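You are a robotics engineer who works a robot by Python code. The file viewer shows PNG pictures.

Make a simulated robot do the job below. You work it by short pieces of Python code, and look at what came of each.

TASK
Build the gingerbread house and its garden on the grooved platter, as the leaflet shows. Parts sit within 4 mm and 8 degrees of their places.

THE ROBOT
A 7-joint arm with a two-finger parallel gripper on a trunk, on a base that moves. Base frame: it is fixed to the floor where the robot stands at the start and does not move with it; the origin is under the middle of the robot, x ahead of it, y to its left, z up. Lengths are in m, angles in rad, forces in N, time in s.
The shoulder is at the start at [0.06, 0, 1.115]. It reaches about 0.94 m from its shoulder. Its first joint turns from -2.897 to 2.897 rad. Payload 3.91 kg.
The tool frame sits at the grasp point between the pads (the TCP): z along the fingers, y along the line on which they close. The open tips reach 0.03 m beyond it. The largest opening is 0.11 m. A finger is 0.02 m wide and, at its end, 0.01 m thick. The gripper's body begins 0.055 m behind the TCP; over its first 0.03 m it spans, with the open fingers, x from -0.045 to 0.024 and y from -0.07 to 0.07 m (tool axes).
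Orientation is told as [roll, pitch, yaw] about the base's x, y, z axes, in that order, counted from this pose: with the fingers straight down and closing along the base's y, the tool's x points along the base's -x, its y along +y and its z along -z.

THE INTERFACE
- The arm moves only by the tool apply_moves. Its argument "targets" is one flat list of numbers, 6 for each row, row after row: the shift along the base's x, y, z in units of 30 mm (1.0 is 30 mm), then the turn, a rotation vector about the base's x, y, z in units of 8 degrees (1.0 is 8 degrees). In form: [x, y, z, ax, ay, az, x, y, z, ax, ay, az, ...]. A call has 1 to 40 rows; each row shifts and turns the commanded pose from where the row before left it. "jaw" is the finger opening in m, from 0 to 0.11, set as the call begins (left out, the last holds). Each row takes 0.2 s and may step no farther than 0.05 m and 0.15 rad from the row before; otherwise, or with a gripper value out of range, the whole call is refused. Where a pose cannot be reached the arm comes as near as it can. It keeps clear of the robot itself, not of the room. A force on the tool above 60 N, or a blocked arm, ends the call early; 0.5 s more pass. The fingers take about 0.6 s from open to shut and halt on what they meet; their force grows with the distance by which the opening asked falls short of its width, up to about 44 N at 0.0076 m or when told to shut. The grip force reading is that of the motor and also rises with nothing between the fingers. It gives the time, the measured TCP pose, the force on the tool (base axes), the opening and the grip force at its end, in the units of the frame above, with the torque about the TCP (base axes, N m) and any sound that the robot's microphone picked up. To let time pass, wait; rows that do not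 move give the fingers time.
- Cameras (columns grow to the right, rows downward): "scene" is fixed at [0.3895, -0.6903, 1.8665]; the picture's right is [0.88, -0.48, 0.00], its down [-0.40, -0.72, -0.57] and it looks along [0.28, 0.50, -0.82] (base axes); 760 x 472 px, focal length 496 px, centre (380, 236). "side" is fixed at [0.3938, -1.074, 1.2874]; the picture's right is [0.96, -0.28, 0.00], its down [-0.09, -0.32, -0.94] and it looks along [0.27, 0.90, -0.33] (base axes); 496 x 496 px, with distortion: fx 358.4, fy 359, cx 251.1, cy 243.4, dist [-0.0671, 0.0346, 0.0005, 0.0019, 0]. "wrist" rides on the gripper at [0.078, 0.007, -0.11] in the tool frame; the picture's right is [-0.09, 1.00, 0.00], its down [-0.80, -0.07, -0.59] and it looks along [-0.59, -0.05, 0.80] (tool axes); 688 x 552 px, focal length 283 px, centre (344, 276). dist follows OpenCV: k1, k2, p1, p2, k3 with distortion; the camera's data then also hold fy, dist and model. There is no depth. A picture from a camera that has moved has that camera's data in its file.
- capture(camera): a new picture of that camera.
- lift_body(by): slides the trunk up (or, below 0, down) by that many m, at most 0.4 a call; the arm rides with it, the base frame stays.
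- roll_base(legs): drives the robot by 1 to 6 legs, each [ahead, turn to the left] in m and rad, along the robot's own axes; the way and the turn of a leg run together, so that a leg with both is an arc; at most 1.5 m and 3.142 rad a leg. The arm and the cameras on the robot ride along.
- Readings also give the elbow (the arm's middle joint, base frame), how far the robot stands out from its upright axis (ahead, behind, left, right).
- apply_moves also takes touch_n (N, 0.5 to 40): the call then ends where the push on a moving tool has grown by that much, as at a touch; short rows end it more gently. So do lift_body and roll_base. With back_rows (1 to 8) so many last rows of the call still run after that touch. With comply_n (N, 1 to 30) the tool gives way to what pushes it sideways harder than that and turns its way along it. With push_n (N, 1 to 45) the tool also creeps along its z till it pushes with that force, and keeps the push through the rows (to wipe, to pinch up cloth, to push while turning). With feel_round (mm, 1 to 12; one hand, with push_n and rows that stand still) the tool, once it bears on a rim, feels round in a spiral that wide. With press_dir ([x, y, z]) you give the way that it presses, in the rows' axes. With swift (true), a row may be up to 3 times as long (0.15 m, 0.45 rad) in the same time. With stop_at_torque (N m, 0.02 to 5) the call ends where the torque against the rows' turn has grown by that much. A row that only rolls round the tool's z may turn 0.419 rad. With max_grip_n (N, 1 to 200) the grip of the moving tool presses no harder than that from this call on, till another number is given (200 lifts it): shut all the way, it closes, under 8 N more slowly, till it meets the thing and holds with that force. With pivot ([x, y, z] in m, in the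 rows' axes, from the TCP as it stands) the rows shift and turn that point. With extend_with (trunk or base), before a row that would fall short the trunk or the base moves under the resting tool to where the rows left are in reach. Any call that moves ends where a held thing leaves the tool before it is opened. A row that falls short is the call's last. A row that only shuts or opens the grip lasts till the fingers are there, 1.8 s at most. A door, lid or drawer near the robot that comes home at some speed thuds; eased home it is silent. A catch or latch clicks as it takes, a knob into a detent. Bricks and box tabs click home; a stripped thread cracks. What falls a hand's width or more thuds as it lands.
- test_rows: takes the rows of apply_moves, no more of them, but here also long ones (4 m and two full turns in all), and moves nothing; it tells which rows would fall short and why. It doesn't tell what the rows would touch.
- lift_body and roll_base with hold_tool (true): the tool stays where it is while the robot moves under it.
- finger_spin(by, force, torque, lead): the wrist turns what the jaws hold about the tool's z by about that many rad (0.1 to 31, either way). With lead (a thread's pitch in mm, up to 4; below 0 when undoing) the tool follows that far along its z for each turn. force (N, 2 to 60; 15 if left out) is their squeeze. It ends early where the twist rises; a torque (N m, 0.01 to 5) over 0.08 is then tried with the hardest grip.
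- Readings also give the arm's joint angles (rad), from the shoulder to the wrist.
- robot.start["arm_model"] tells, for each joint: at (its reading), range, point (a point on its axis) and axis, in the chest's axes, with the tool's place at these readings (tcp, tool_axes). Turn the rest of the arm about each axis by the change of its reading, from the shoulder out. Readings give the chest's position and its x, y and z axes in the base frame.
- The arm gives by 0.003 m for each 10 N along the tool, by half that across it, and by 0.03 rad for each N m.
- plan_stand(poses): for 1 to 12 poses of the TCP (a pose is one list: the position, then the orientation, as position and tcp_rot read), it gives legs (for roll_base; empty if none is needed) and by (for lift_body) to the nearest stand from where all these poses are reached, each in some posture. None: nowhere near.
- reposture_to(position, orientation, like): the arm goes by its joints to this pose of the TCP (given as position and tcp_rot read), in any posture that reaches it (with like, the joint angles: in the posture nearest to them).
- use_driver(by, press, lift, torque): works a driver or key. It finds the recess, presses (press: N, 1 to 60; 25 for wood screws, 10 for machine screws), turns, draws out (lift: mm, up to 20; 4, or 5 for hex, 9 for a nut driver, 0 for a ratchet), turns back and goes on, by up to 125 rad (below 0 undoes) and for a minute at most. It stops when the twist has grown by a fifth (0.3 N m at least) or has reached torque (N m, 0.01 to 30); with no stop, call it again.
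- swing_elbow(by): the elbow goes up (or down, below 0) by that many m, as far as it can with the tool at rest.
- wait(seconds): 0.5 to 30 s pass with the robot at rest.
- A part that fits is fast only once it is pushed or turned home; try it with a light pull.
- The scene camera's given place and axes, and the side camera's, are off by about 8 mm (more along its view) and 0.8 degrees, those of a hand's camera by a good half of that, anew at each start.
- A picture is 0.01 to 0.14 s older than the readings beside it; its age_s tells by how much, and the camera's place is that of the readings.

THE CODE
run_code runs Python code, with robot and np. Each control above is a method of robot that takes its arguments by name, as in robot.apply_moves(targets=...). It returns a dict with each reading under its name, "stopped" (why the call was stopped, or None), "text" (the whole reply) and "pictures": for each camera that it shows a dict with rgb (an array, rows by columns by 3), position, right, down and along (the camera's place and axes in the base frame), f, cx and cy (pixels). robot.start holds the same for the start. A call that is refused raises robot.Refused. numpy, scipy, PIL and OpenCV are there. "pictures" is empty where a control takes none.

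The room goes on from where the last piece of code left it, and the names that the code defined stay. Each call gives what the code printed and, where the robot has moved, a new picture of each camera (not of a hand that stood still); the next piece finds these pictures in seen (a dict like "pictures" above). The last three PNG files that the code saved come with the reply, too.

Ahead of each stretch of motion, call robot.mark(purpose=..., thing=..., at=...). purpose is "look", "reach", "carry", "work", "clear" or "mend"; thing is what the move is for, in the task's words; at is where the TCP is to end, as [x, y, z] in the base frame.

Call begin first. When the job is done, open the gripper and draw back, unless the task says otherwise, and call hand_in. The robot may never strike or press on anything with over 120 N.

Request:
begin()

```text
The code runs in /workdir/runs/start0.
time_s: 0.0
position: [0.2339, -0.2556, 1.1437]
tcp_rot: [-0.002, -0.002, 0.001]
contact_force: [-0.3, -0.2, 1.1]
wrist_torque: [0.03, 0.01, 0.02]
width: 0.1101
finger_force: 0.1
joint angles: [0.545, -0.14, -0.396, 2.239, -0.061, 1.031, -0.904]
elbow: [0.037, -0.0005, 1.4959]
trunk travel left (down, up): [-0.56, 0.05]
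robot x, y, heading: [-0.002, -0.0039, -0.004]
stands out: [0.289, 0.25, 0.258, 0.326]
chest position: [-0.0011, 0.0003, 1.1156]
chest axes: [[1.0, 0.0, 0.0], [0.0, 1.0, 0.0], [0.0, 0.0, 1.0]]
at 0 s; pictures: scene, wrist, side
```

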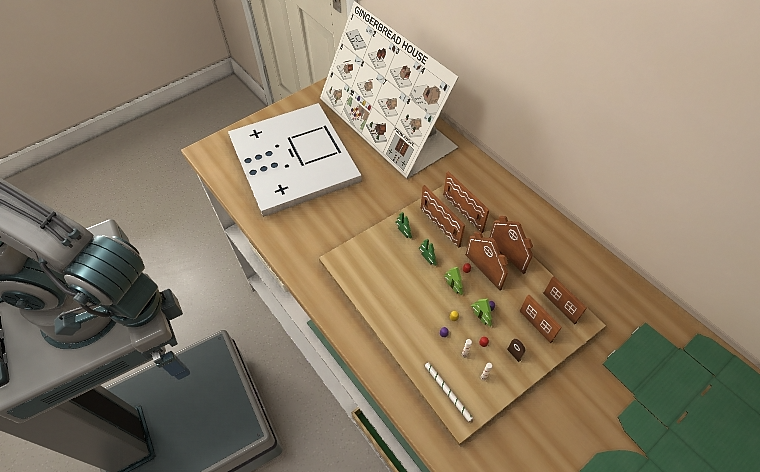

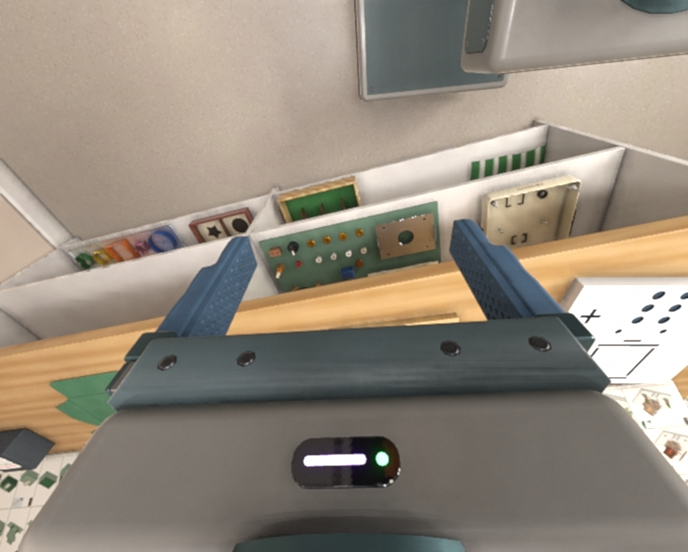

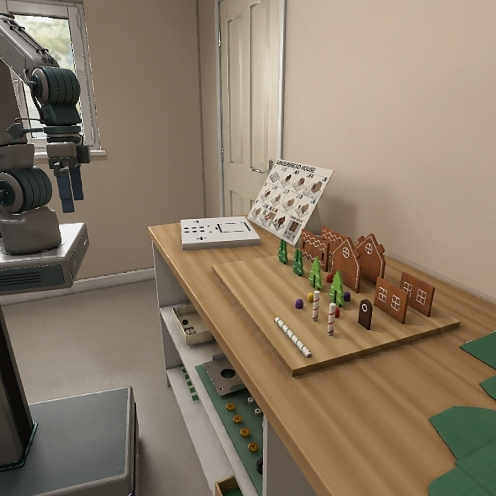

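```python
from PIL import Image
import cv2, os
print(robot.start.keys())
print(robot.start['arm_model'])
P=robot.start['pictures']
for k,v in P.items():
    print(k,{a:(b if a!='rgb' else b.shape) for a,b in v.items()})
def crop(img,box,s,name):
    x0,y0,x1,y1=box
    im=Image.fromarray(img[y0:y1,x0:x1]).resize(((x1-x0)*s,(y1-y0)*s),Image.LANCZOS)
    im.save(name)
crop(P['scene']['rgb'],(310,0,470,185),6,'a.png')
crop(P['scene']['rgb'],(380,160,610,440),4,'b.png')
crop(P['side']['rgb'],(170,150,470,380),4,'c.png')
print(os.getcwd(),os.listdir('.'))
```

```text
dict_keys(['stopped', 'text', 'time_s', 'position', 'tcp_rot', 'contact_force', 'wrist_torque', 'width', 'finger_force', 'joint angles', 'elbow', 'trunk travel left (down, up)', 'robot x, y, heading', 'stands out', 'chest position', 'chest axes', 'pictures', 'arm_model'])
{'at': [0.54384, -0.13963, -0.39584, 2.23891, -0.06178, 1.03097, -0.90478], 'range': [[-2.86234, 2.86234], [-1.46608, 2.05949], [-2.56563, 2.56563], [0.03491, 2.56563], [-2.86234, 2.86234], [-2.00713, 2.00713], [-3.00197, 3.00197]], 'point': [[0.06, 0.0, -0.1599], [0.06, 0.0, 0.0001], [0.0464, 0.0082, 0.113], [0.0368, -0.003, 0.3812], [0.1063, -0.0952, 0.3562], [0.2327, -0.2558, 0.2342], [0.2328, -0.2559, 0.1642]], 'axis': [[0.0, 0.0, -1.0], [0.5174, 0.8557, 0.0], [-0.1191, 0.072, 0.9903], [0.8042, 0.5919, 0.0537], [0.5309, -0.6748, -0.5126], [0.7862, 0.618, 0.0007], [0.0016, -0.0009, -1.0]], 'slides': [False, False, False, False, False, False, False], 'tcp': [0.233, -0.256, 0.0292], 'tool_axes': [[-1.0, -0.0001, -0.0016], [-0.0001, 1.0, -0.0009], [0.0016, -0.0009, -1.0]]}
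scene {'position': array([ 0.3895, -0.6903,  1.8665]), 'right': array([ 0.8758, -0.4827,  0.    ]), 'down': array([-0.3964, -0.7191, -0.5708]), 'along': array([ 0.2755,  0.4999, -0.8211]), 'f': 496.4, 'cx': 380.0, 'cy': 236.0, 'age_s': 0.035, 'rgb': (472, 760, 3)}
wrist {'position': array([ 0.1554, -0.2495,  1.2538]), 'right': array([0.0874, 0.9961, 0.    ]), 'down': array([ 0.8   , -0.0702,  0.5959]), 'along': array([ 0.5937, -0.052 , -0.803 ]), 'f': 283.2, 'cx': 344.0, 'cy': 276.0, 'age_s': 0.052, 'rgb': (552, 688, 3)}
side {'position': array([ 0.3938, -1.074 ,  1.2874]), 'right': array([ 0.9589, -0.2837,  0.    ]), 'down': array([-0.0948, -0.3206, -0.9425]), 'along': array([ 0.2673,  0.9038, -0.3343]), 'f': 358.4, 'cx': 251.1, 'cy': 243.4, 'fy': 359.0, 'dist': array([-0.0671,  0.0346,  0.0005,  0.0019,  0.    ]), 'model': 'radial', 'age_s': 0.026, 'rgb': (496, 496, 3)}
/workdir/runs/start0 ['now.json', '.link', '.new', 'a.png', '.mark', 'c.png', '.shown', 'printed.txt', 'pics', 'b.png']
at 0 s; pictures: a.png, b.png, c.png
```

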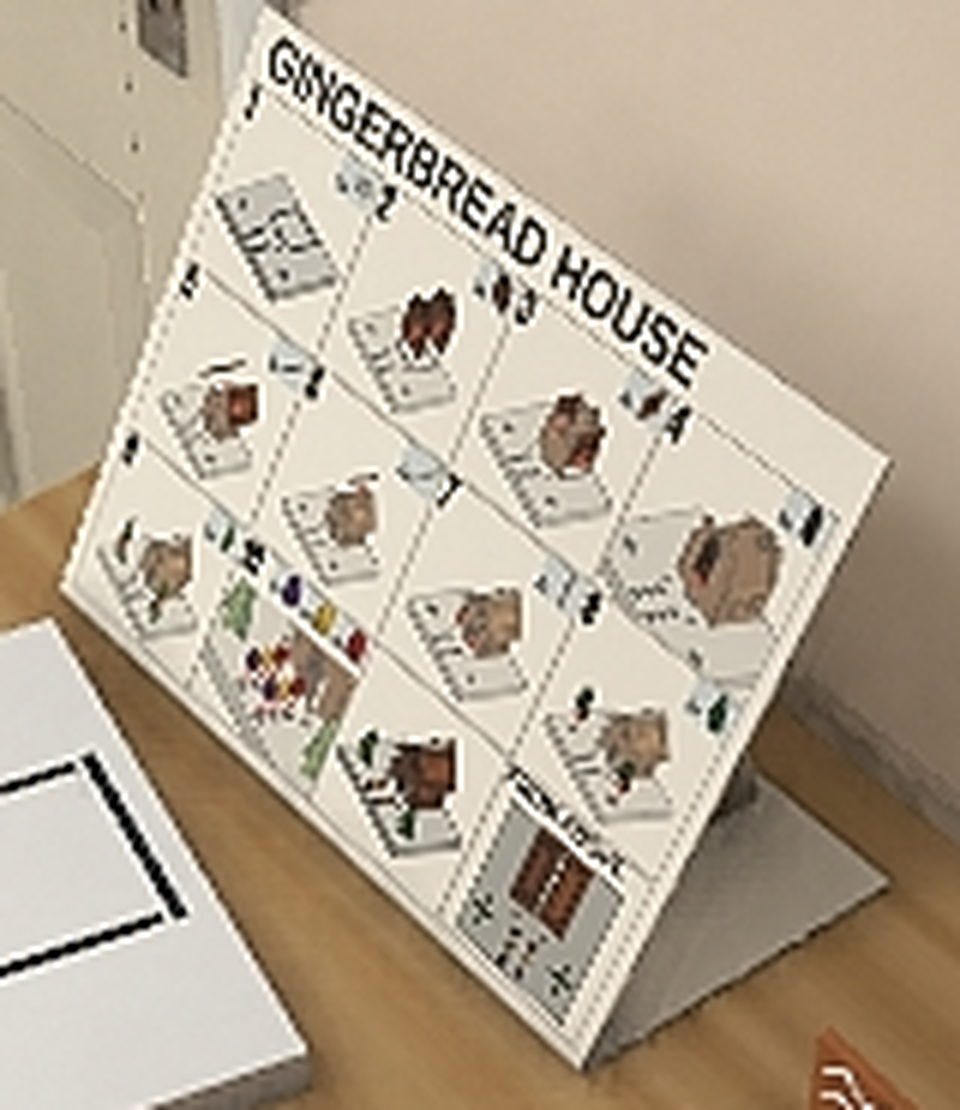

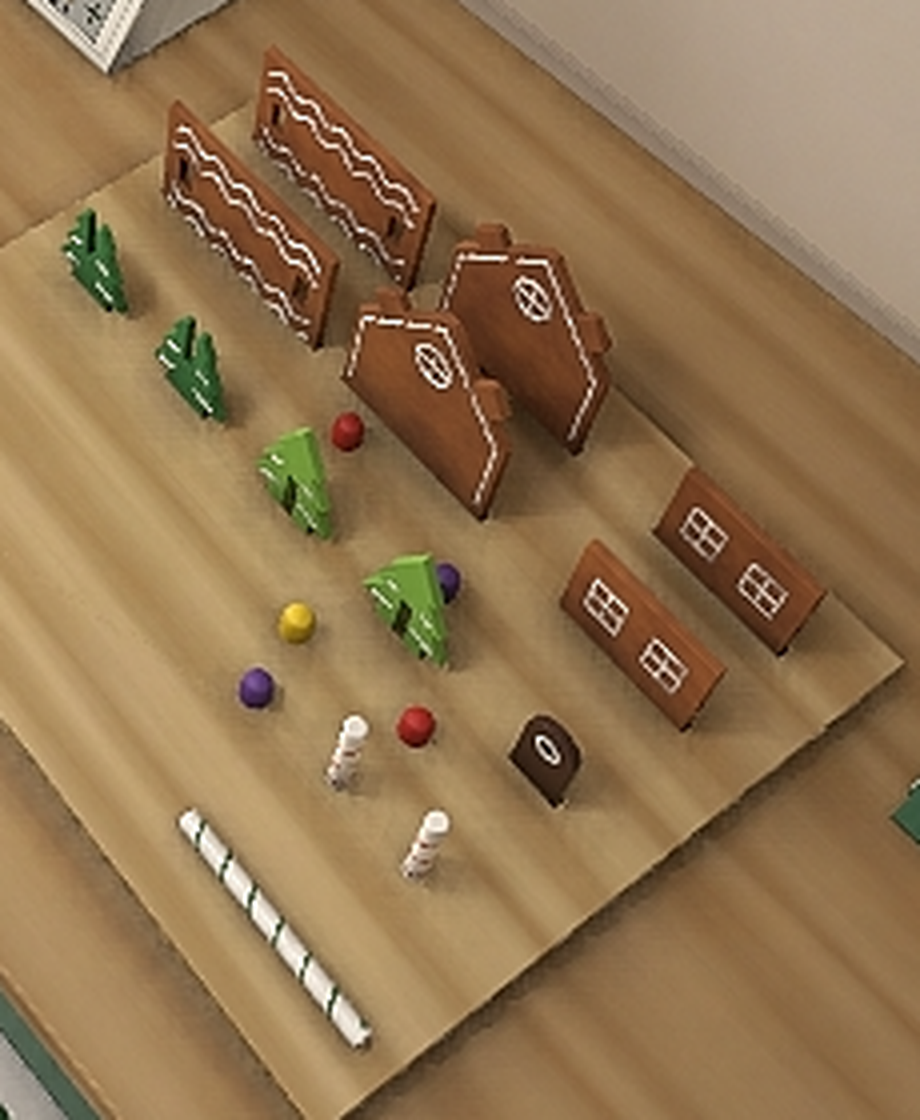

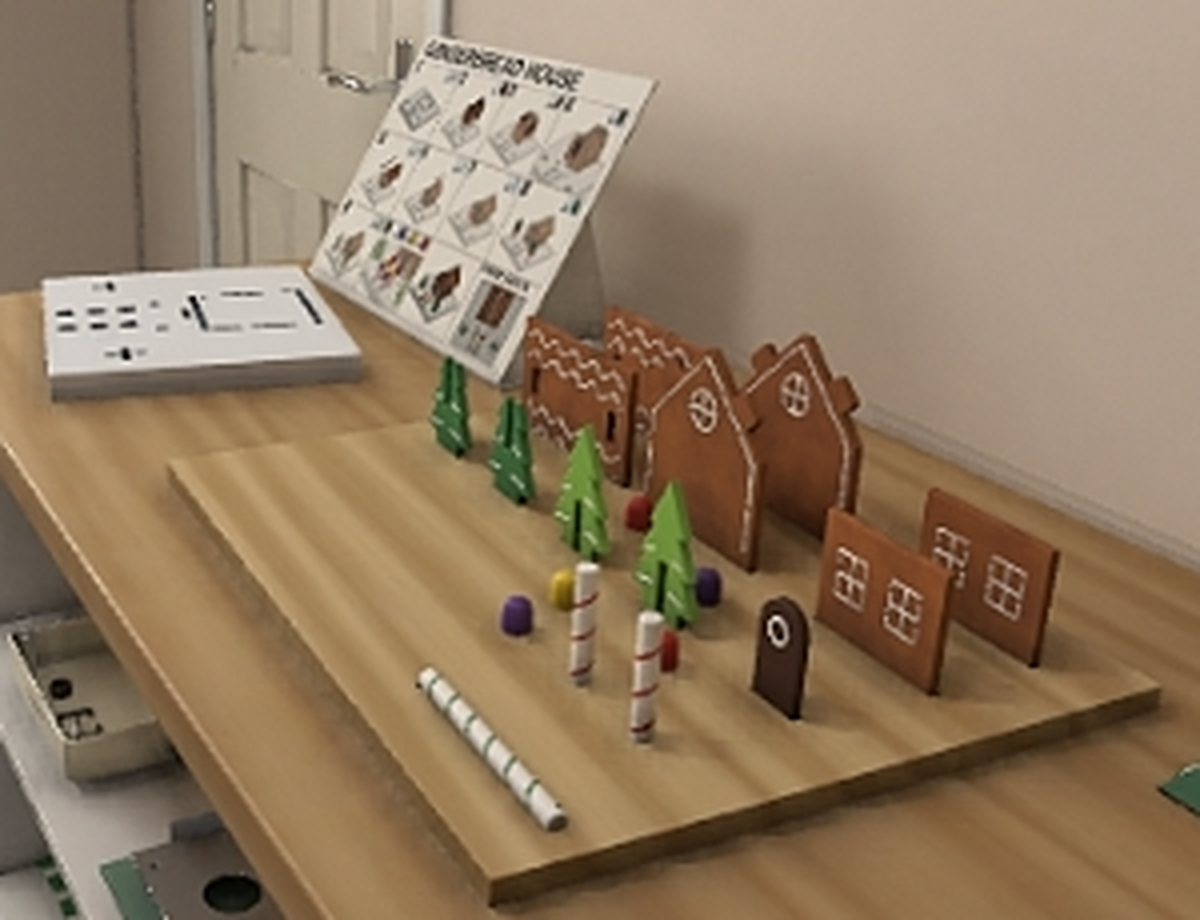

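```python
from scipy.spatial.transform import Rotation as Rot
from scipy.optimize import least_squares
np.set_printoptions(precision=4,suppress=True,linewidth=160)
def camR(c): return np.array([c['right'],c['down'],c['along']])
def proj(c,X):
    X=np.atleast_2d(np.array(X,float)); R=camR(c)
    q=(X-c['position'])@R.T
    x=q[:,0]/q[:,2]; y=q[:,1]/q[:,2]
    if 'dist' in c:
        k1,k2,p1,p2,k3=c['dist']; r2=x*x+y*y; rad=1+k1*r2+k2*r2**2+k3*r2**3
        x,y=x*rad+2*p1*x*y+p2*(r2+2*x*x), y*rad+p1*(r2+2*y*y)+2*p2*x*y
    return np.stack([c['f']*x+c['cx'],c.get('fy',c['f'])*y+c['cy']],1)
def ray(c,uv):
    u,v=uv
    if 'dist' in c:
        K=np.array([[c['f'],0,c['cx']],[0,c.get('fy',c['f']),c['cy']],[0,0,1.]])
        x,y=cv2.undistortPoints(np.array([[[u,v]]],float),K,np.array(c['dist']))[0,0]
    else:
        x=(u-c['cx'])/c['f']; y=(v-c['cy'])/c['f']
    d=camR(c).T@np.array([x,y,1.]); return np.array(c['position']),d/np.linalg.norm(d)
def onz(c,uv,z):
    o,d=ray(c,uv); return o+d*(z-o[2])/d[2]
def tri(obs):
    A=np.zeros((3,3));b=np.zeros(3);rs=[ray(c,uv) for c,uv in obs]
    for o,d in rs:
        M=np.eye(3)-np.outer(d,d);A+=M;b+=M@o
    X=np.linalg.solve(A,b)
    return X,[round(float(np.linalg.norm(np.cross(X-o,d))),4) for o,d in rs]
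def zoom(img,box,s,name=None,grid=10,marks=None):
    from PIL import ImageDraw
    x0,y0,x1,y1=box
    im=Image.fromarray(img[y0:y1,x0:x1]).resize(((x1-x0)*s,(y1-y0)*s),Image.BICUBIC)
    d=ImageDraw.Draw(im)
    if grid:
        for x in range((x0//grid+1)*grid,x1,grid):
            d.line([((x-x0+.5)*s,0),((x-x0+.5)*s,8)],fill=(0,255,255)); d.text(((x-x0+.5)*s+2,8),str(x),fill=(0,0,255))
        for y in range((y0//grid+1)*grid,y1,grid):
            d.line([(0,(y-y0+.5)*s),(8,(y-y0+.5)*s)],fill=(0,255,255)); d.text((10,(y-y0+.5)*s-5),str(y),fill=(0,0,255))
    if marks is not None:
        for u,v in marks:
            a=(u-x0+.5)*s;b=(v-y0+.5)*s
            d.line([(a-4,b),(a+4,b)],fill=(255,0,255));d.line([(a,b-4),(a,b+4)],fill=(255,0,255))
    if name: im.save(name)
    return im
S0=P['scene'];D0=P['side']
def b_(x,y): return (380+x/4-.5,160+y/4-.5)
def c_(x,y): return (170+x/4-.5,150+y/4-.5)
def a_(x,y): return (310+x/6-.5,y/6-.5)
pts={'board_fr':((461,441),c_(492,880)),'board_br':(b_(903,661),c_(1160,688)),'board_fl':((320,258),c_(168,464)),
'leaf_tl':(a_(265,8),c_(430,36)),'leaf_tr':(a_(890,460),c_(657,80)),'leaf_br':(a_(583,1068),c_(497,383)),'leaf_bl':(a_(62,590),c_(308,272)),
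'plat_fr':((262,210),c_(50,375)),'plat_br':((361,175),c_(362,354)),'plat_fl':((228,131),c_(42,279)),'plat_bl':((318,103),c_(300,267)),
'cane1top':(b_(354,729),c_(587,568)),'cane2top':(b_(436,824),c_(650,618)),'purple':(b_(256,688),c_(517,615)),
'gable1':(b_(452,312),c_(715,350)),'gable2':(b_(556,248),c_(808,336)),'rod_a':(b_(188,820),c_(428,677)),'rod_b':(b_(360,1038),c_(553,820))}
for k,(p,q) in pts.items(): print(k,*tri([(S0,p),(D0,q)]))
zoom(S0['rgb'],(215,90,375,225),7,'a.png')
```

```text
board_fr [ 0.6306 -0.5685  0.8414] [0.006, 0.006]
board_br [ 1.0642 -0.5222  0.8371] [0.0035, 0.0035]
board_fl [ 0.5688 -0.0597  0.8527] [0.0028, 0.0028]
leaf_tl [0.977  0.5094 1.1036] [0.0093, 0.0093]
leaf_tr [1.0414 0.0903 1.1068] [0.007, 0.007]
leaf_br [0.8938 0.0699 0.8405] [0.0017, 0.0017]
leaf_bl [0.8272 0.4837 0.8413] [0.0047, 0.0047]
plat_fr [0.4988 0.1339 0.8669] [0.002, 0.002]
plat_br [0.7795 0.1201 0.8633] [0.0017, 0.0017]
plat_fl [0.5209 0.4511 0.867 ] [0.0013, 0.0013]
plat_bl [0.8058 0.4443 0.8592] [0.0056, 0.0056]
cane1top [ 0.7371 -0.4278  0.9193] [0.0004, 0.0004]
cane2top [ 0.7441 -0.4881  0.9188] [0.0006, 0.0006]
purple [ 0.7255 -0.3654  0.8585] [0.001, 0.001]
gable1 [ 0.9004 -0.2736  0.9819] [0.0025, 0.0025]
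gable2 [ 0.9767 -0.267   0.9826] [0.0032, 0.0032]
rod_a [ 0.6535 -0.409   0.8535] [0.0026, 0.0026]
rod_b [ 0.6699 -0.5436  0.8484] [0.0032, 0.0032]
at 0 s; pictures: a.png
```

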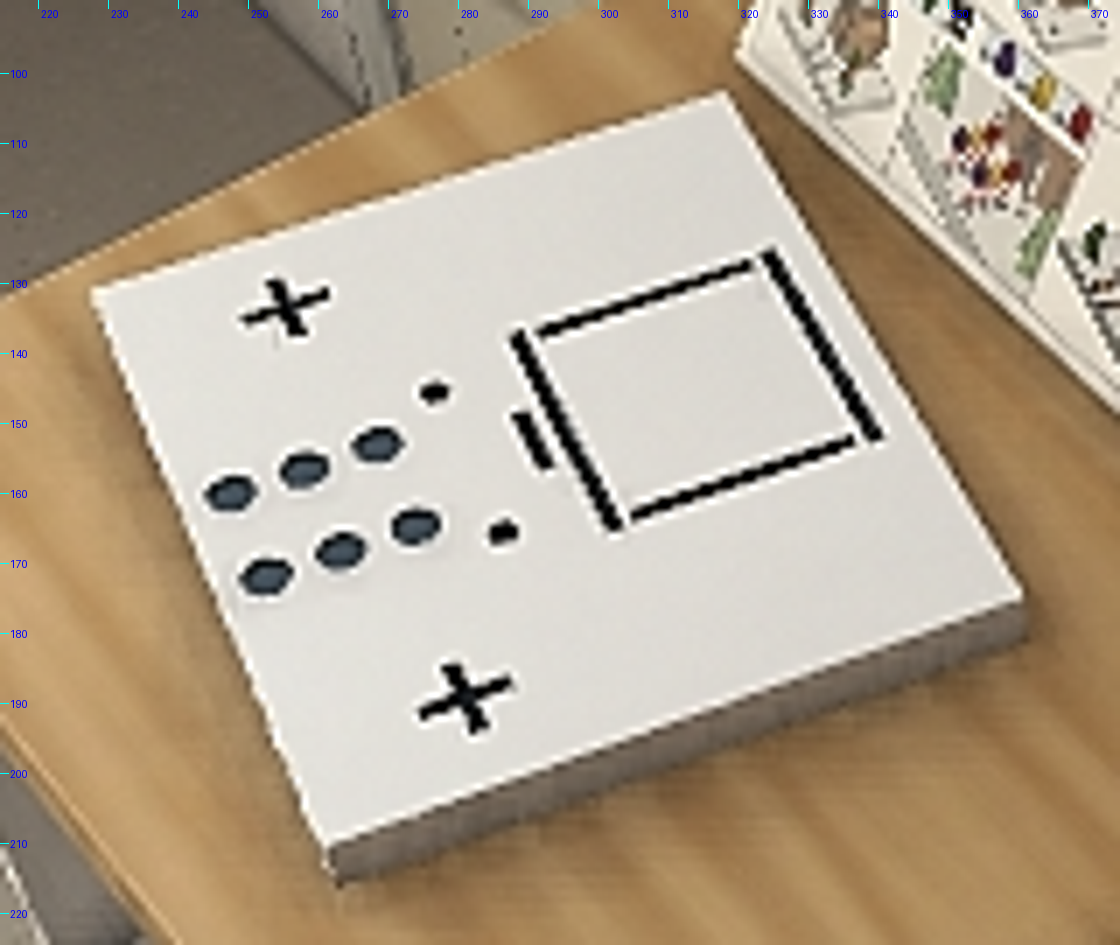

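```python
for uv in [(181,150),(250,236),(330,338),(430,470)]:
    print('edge',onz(S0,uv,0.835))
for uv in [(149,228),(230,366),(300,470)]:
    print('edge side',onz(D0,uv,0.835))
print('base corner',tri([(S0,(228,331)),(D0,(131,388))]))
for z in (0.2,0.25,0.3): print(z,onz(S0,(228,331),z),onz(S0,(277,445),z))
print('chest',tri([(S0,(112,220)),(D0,(84,224))]))
zoom(S0['rgb'],(0,150,400,472),3,'a.png',grid=20)
zoom(D0['rgb'],(0,0,300,496),2,'b.png',grid=20)
print(robot.plan_stand(poses=[[0.977,-0.267,0.96,0,0,1.57+0.12],[0.62,0.29,0.95,0,0,1.57]]))
print(robot.plan_stand(poses=[[0.977,-0.267,0.96,0,0,1.57+0.12]]))
print(robot.plan_stand(poses=[[0.977,-0.267,0.96,0,0,-1.57+0.12]]))
```

```text
edge [0.3796 0.478  0.835 ]
edge [0.4475 0.0965 0.835 ]
edge [ 0.5058 -0.2498  0.835 ]
edge [ 0.5568 -0.584   0.835 ]
edge side [0.3881 0.4656 0.835 ]
edge side [ 0.5158 -0.5173  0.835 ]
edge side [ 0.5566 -0.7581  0.835 ]
base corner (array([0.2582, 0.2089, 0.2249]), [0.0104, 0.0104])
0.2 [0.2667 0.2234 0.2   ] [ 0.2747 -0.2235  0.2   ]
0.25 [0.2704 0.196  0.25  ] [ 0.2781 -0.2375  0.25  ]
0.3 [0.2741 0.1686 0.3   ] [ 0.2816 -0.2515  0.3   ]
chest (array([0.1749, 0.2105, 0.9437]), [0.0024, 0.0024])
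{'stopped': None, 'text': 'legs: None\nby: None', 'legs': None, 'by': None, 'pictures': {}}
{'stopped': None, 'text': 'legs: None\nby: None', 'legs': None, 'by': None, 'pictures': {}}
{'stopped': None, 'text': 'legs: None\nby: None', 'legs': None, 'by': None, 'pictures': {}}
at 0 s; pictures: scene, wrist, side, a.png, b.png
```

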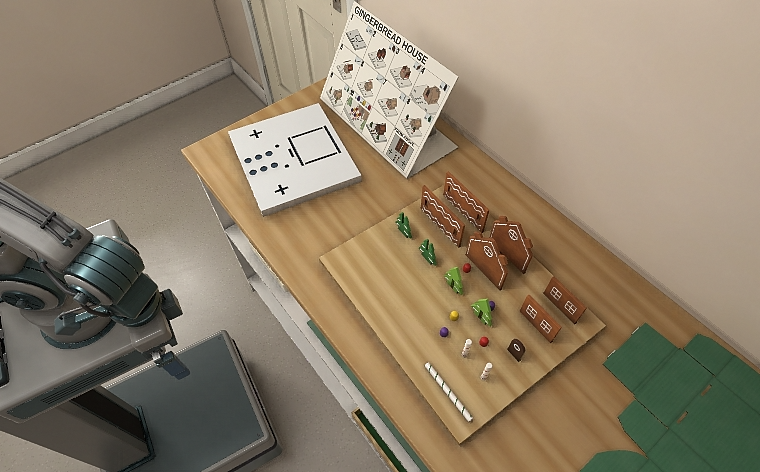

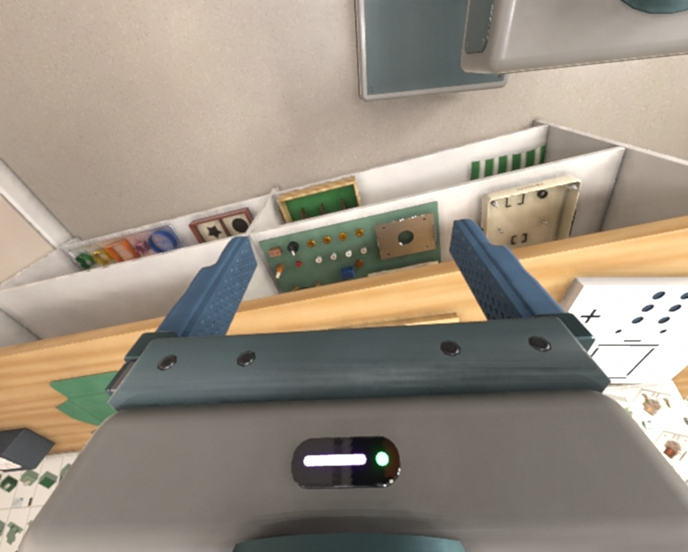

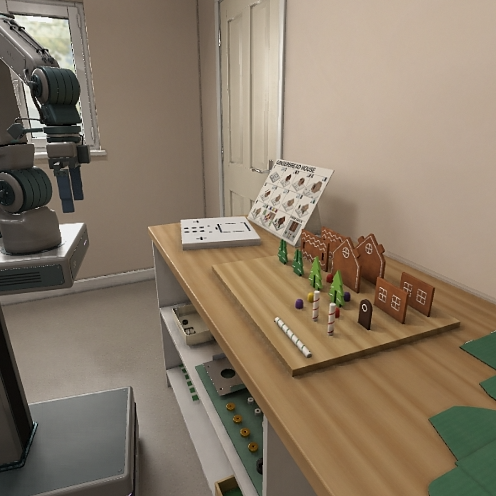

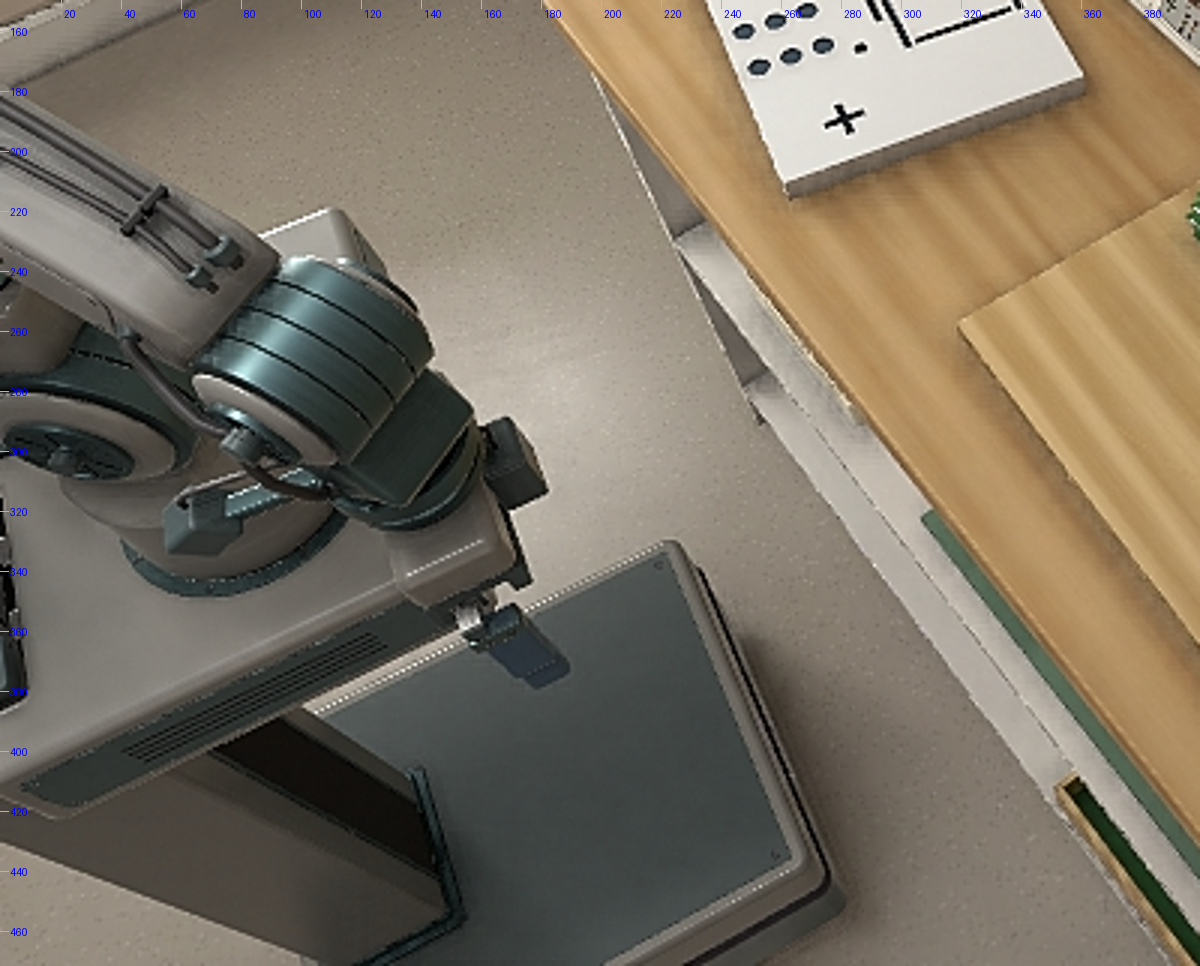

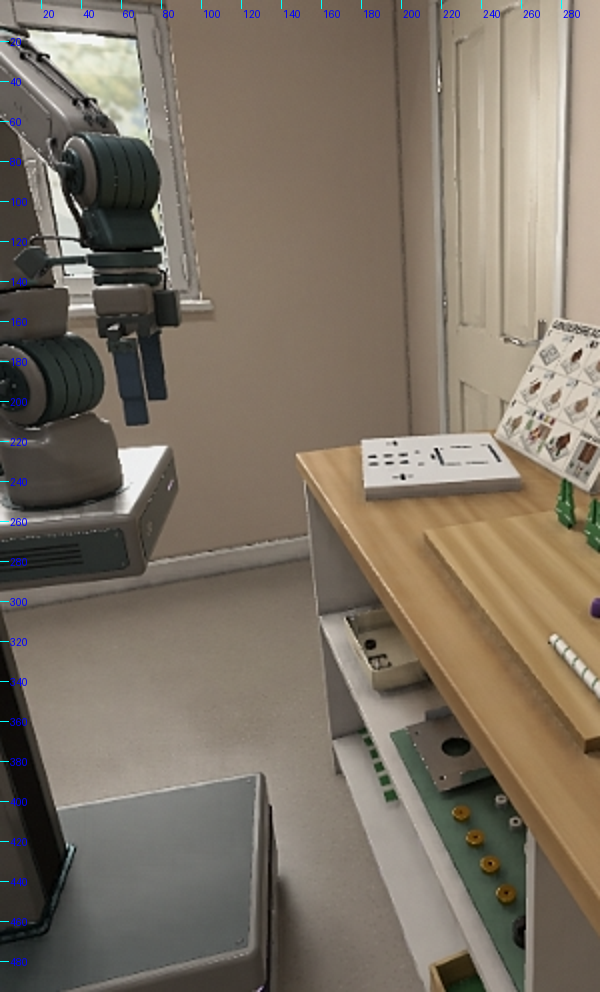

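```python
AM=robot.start['arm_model']
q_at=np.array(AM['at']);AX=np.array(AM['axis']);AX/=np.linalg.norm(AX,axis=1)[:,None];PT=np.array(AM['point']);RNG=np.array(AM['range'])
T0p=np.array(AM['tcp']);T0R=np.array(AM['tool_axes']).T
def fk(q,full=False):
    R=np.eye(3);p=np.zeros(3);pts=[];axs=[]
    for i in range(7):
        pts.append(R@PT[i]+p);axs.append(R@AX[i])
        Ri=Rot.from_rotvec(AX[i]*(q[i]-q_at[i])).as_matrix()
        p=p+R@(PT[i]-Ri@PT[i]);R=R@Ri
    if full: return R@T0p+p,R@T0R,np.array(pts),np.array(axs)
    return R@T0p+p,R@T0R
p,R,pp,aa=fk(np.array([0,0,0,0.035,0,0,0]),True);print(p,R,pp,aa,sep='\n')
for q4 in (0.035,0.1,0.2,0.3,0.5,0.7):
    pp=fk(np.array([0,0,0,q4,0,0,0]),True)[2];print(q4,np.linalg.norm(pp[5]-pp[1]))
print('shelf',tri([(S0,(254,291)),(D0,(167,386))]), onz(S0,(254,291),0.0), onz(D0,(167,386),0.0))
print('shelf mid',tri([(S0,(224,231)),(D0,(160,307))]))
print('shelf top',tri([(S0,(197,174)),(D0,(152,240))]))
print('corner',tri([(S0,(181,150)),(D0,(148.5,227))]))
# average several pictures while standing
def avg(cam,n=8):
    L=[robot.capture(camera=cam)['pictures'][cam] for _ in range(n)]
    c=dict(L[-1]);c['rgb']=np.mean([l['rgb'].astype(float) for l in L],0).round().astype(np.uint8);return c
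S0=avg('scene');D0=avg('side')
zoom(S0['rgb'],(385,165,545,305),7,'a.png')
zoom(D0['rgb'],(270,220,440,340),7,'b.png')
zoom(S0['rgb'],(420,265,600,430),6,'c.png')
```

```text
[0.0794 0.     0.936 ]
[[ 0.9994  0.      0.0348]
 [-0.      1.     -0.    ]
 [-0.0348  0.      0.9994]]
[[ 0.06    0.     -0.1599]
 [ 0.06    0.      0.0001]
 [ 0.06   -0.      0.1141]
 [ 0.0978  0.      0.38  ]
 [ 0.064  -0.      0.4932]
 [ 0.0723  0.      0.7311]
 [ 0.0747 -0.      0.8011]]
[[ 0.      0.     -1.    ]
 [-0.      1.      0.    ]
 [ 0.     -0.      1.    ]
 [ 0.0001  1.      0.    ]
 [ 0.0349 -0.      0.9994]
 [ 0.0001  1.      0.    ]
 [ 0.0348 -0.      0.9994]]
0.035 0.7310977037297149
0.1 0.7327557915064414
0.2 0.7337976697719644
0.3 0.7330084691019841
0.5 0.7259493554754308
0.7 0.7116493444140299
shelf (array([ 0.4021,  0.4651, -0.0164]), [0.0071, 0.0071]) [0.4091 0.4552 0.    ] [0.395  0.4454 0.    ]
shelf mid (array([0.3993, 0.4511, 0.4539]), [0.0024, 0.0024])
shelf top (array([0.3941, 0.4008, 0.8008]), [0.0016, 0.0016])
corner (array([0.383 , 0.4762, 0.8366]), [0.0033, 0.0033])
at 0 s; pictures: a.png, b.png, c.png
```

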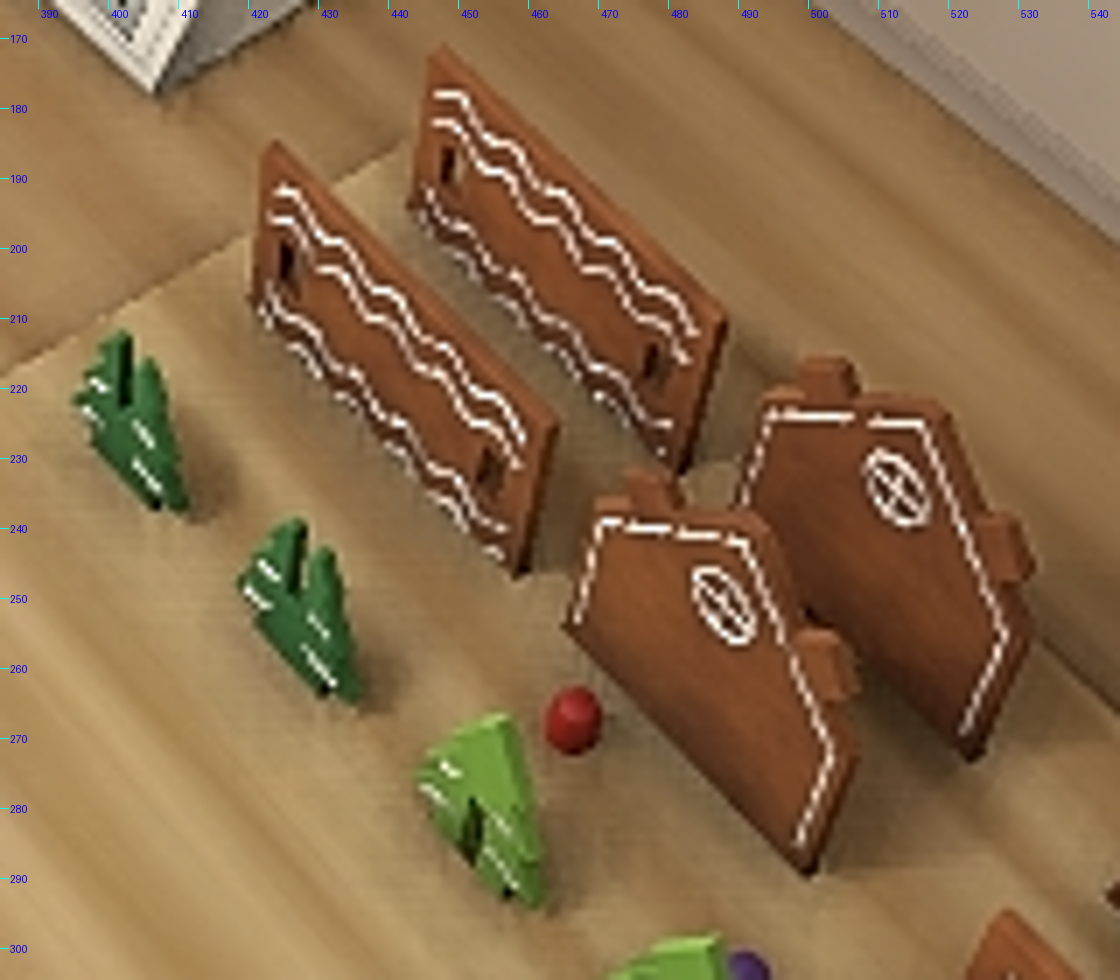

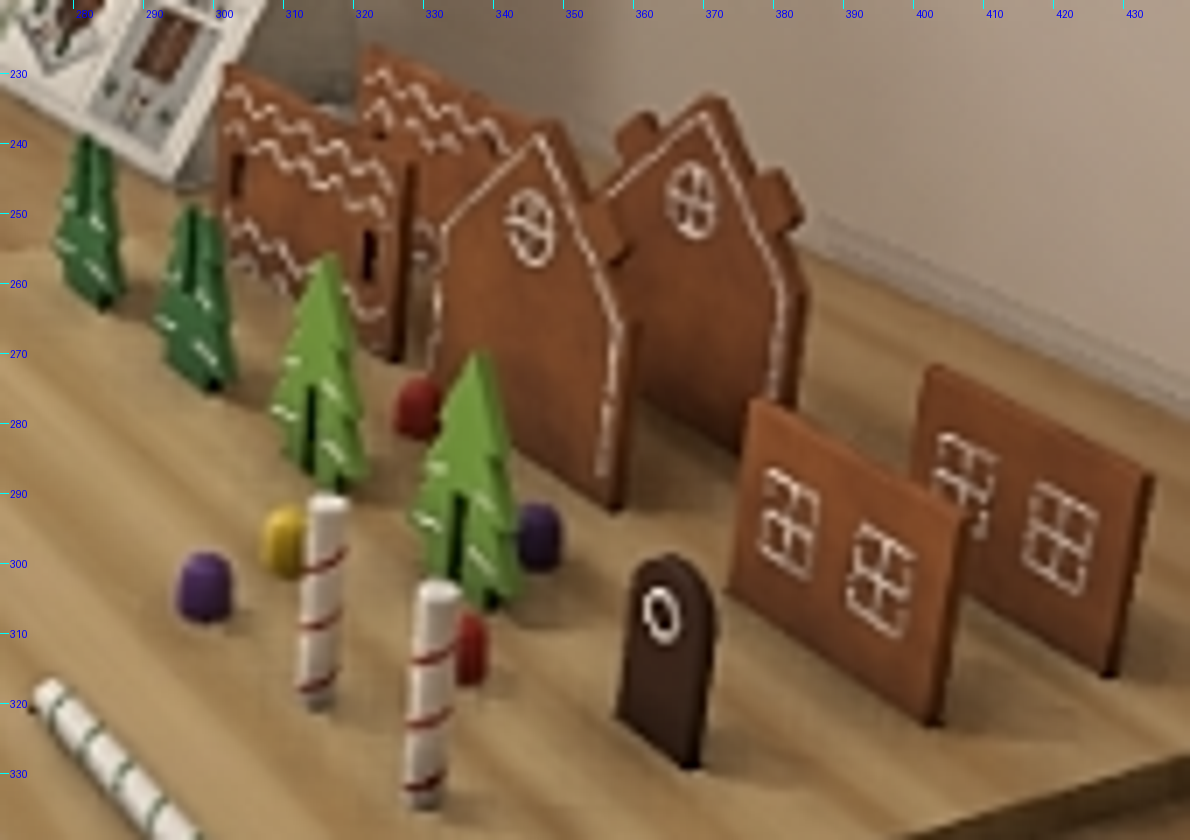

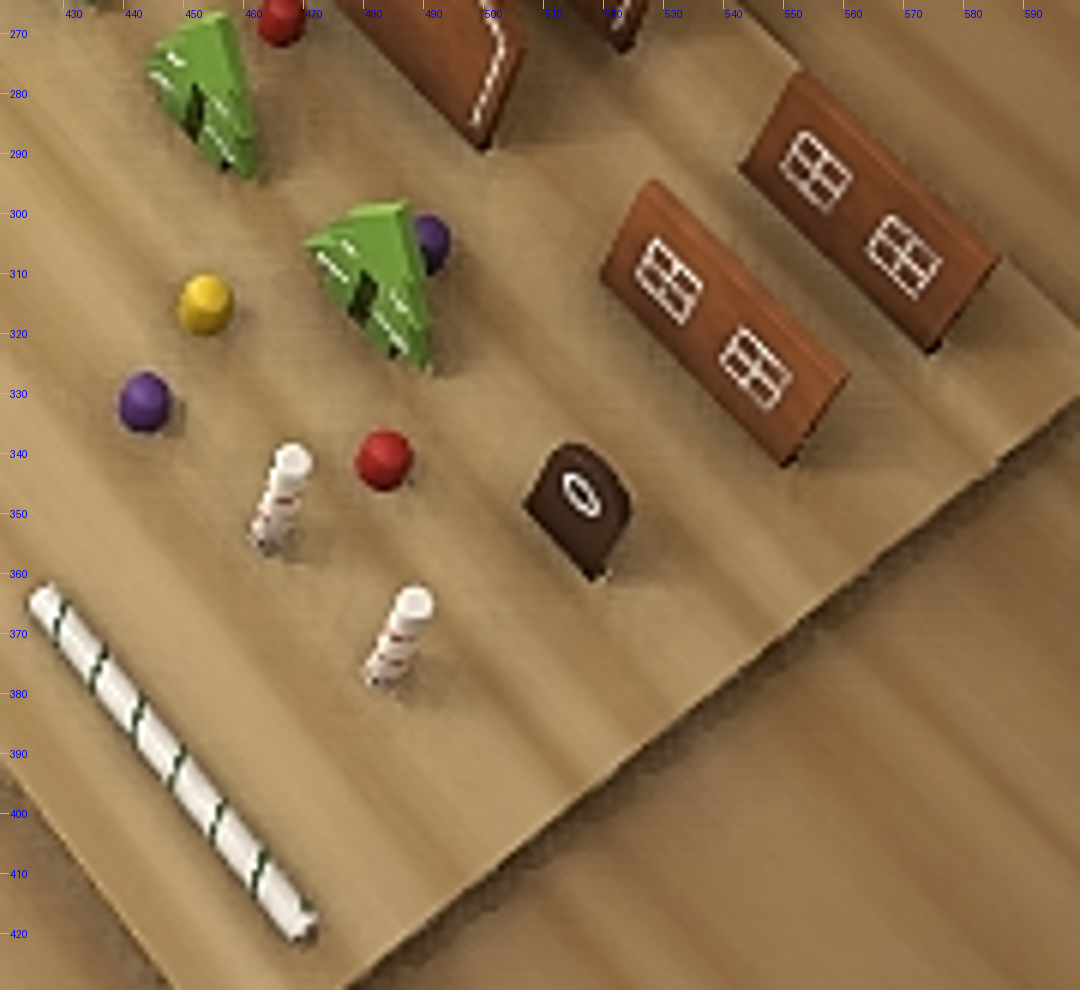

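```python
W0=avg('wrist',6)
r0=robot.start
A=zoom(D0['rgb'],(175,210,270,255),12)
B=zoom(W0['rgb'],(555,268,688,395),6)
im=Image.new('RGB',(1140,540+762));im.paste(A,(0,0));im.paste(B,(0,540));im.save('a.png')
A=zoom(D0['rgb'],(40,140,100,220),10);B=zoom(S0['rgb'],(135,325,200,390),10)
im=Image.new('RGB',(1250,800));im.paste(A,(0,0));im.paste(B,(600,0));im.save('b.png')
zoom(W0['rgb'],(130,200,590,380),3,'c.png',grid=20)
def Rtool(rpy):
    return Rot.from_euler('xyz',rpy).as_matrix()@np.diag([-1.,1,-1])
Rt=Rtool(r0['tcp_rot']);pt=np.array(r0['position'])
print(Rt.T@(W0['position']-pt),(Rt.T@camR(W0).T).T)
tips=[pt+Rt@np.array([x,y,0.03]) for y in(-0.055,0.055) for x in(-0.01,0.01)]
print(proj(W0,tips),proj(S0,tips),proj(D0,tips),sep='\n')
```

```text
[ 0.0783  0.006  -0.1103] [[-0.0884  0.996  -0.0018]
 [-0.8011 -0.0722 -0.5942]
 [-0.592  -0.051   0.8043]]
[[254.4759 262.1529]
 [244.4934 232.0817]
 [442.236  247.843 ]
 [446.6312 215.5288]]
[[179.1228 374.5558]
 [166.2759 380.7405]
 [160.4943 317.6549]
 [148.389  323.0404]]
[[ 72.1176 210.0949]
 [ 61.485  210.8755]
 [ 80.3687 198.8495]
 [ 71.079  199.4735]]
at 0 s; pictures: a.png, b.png, c.png
```

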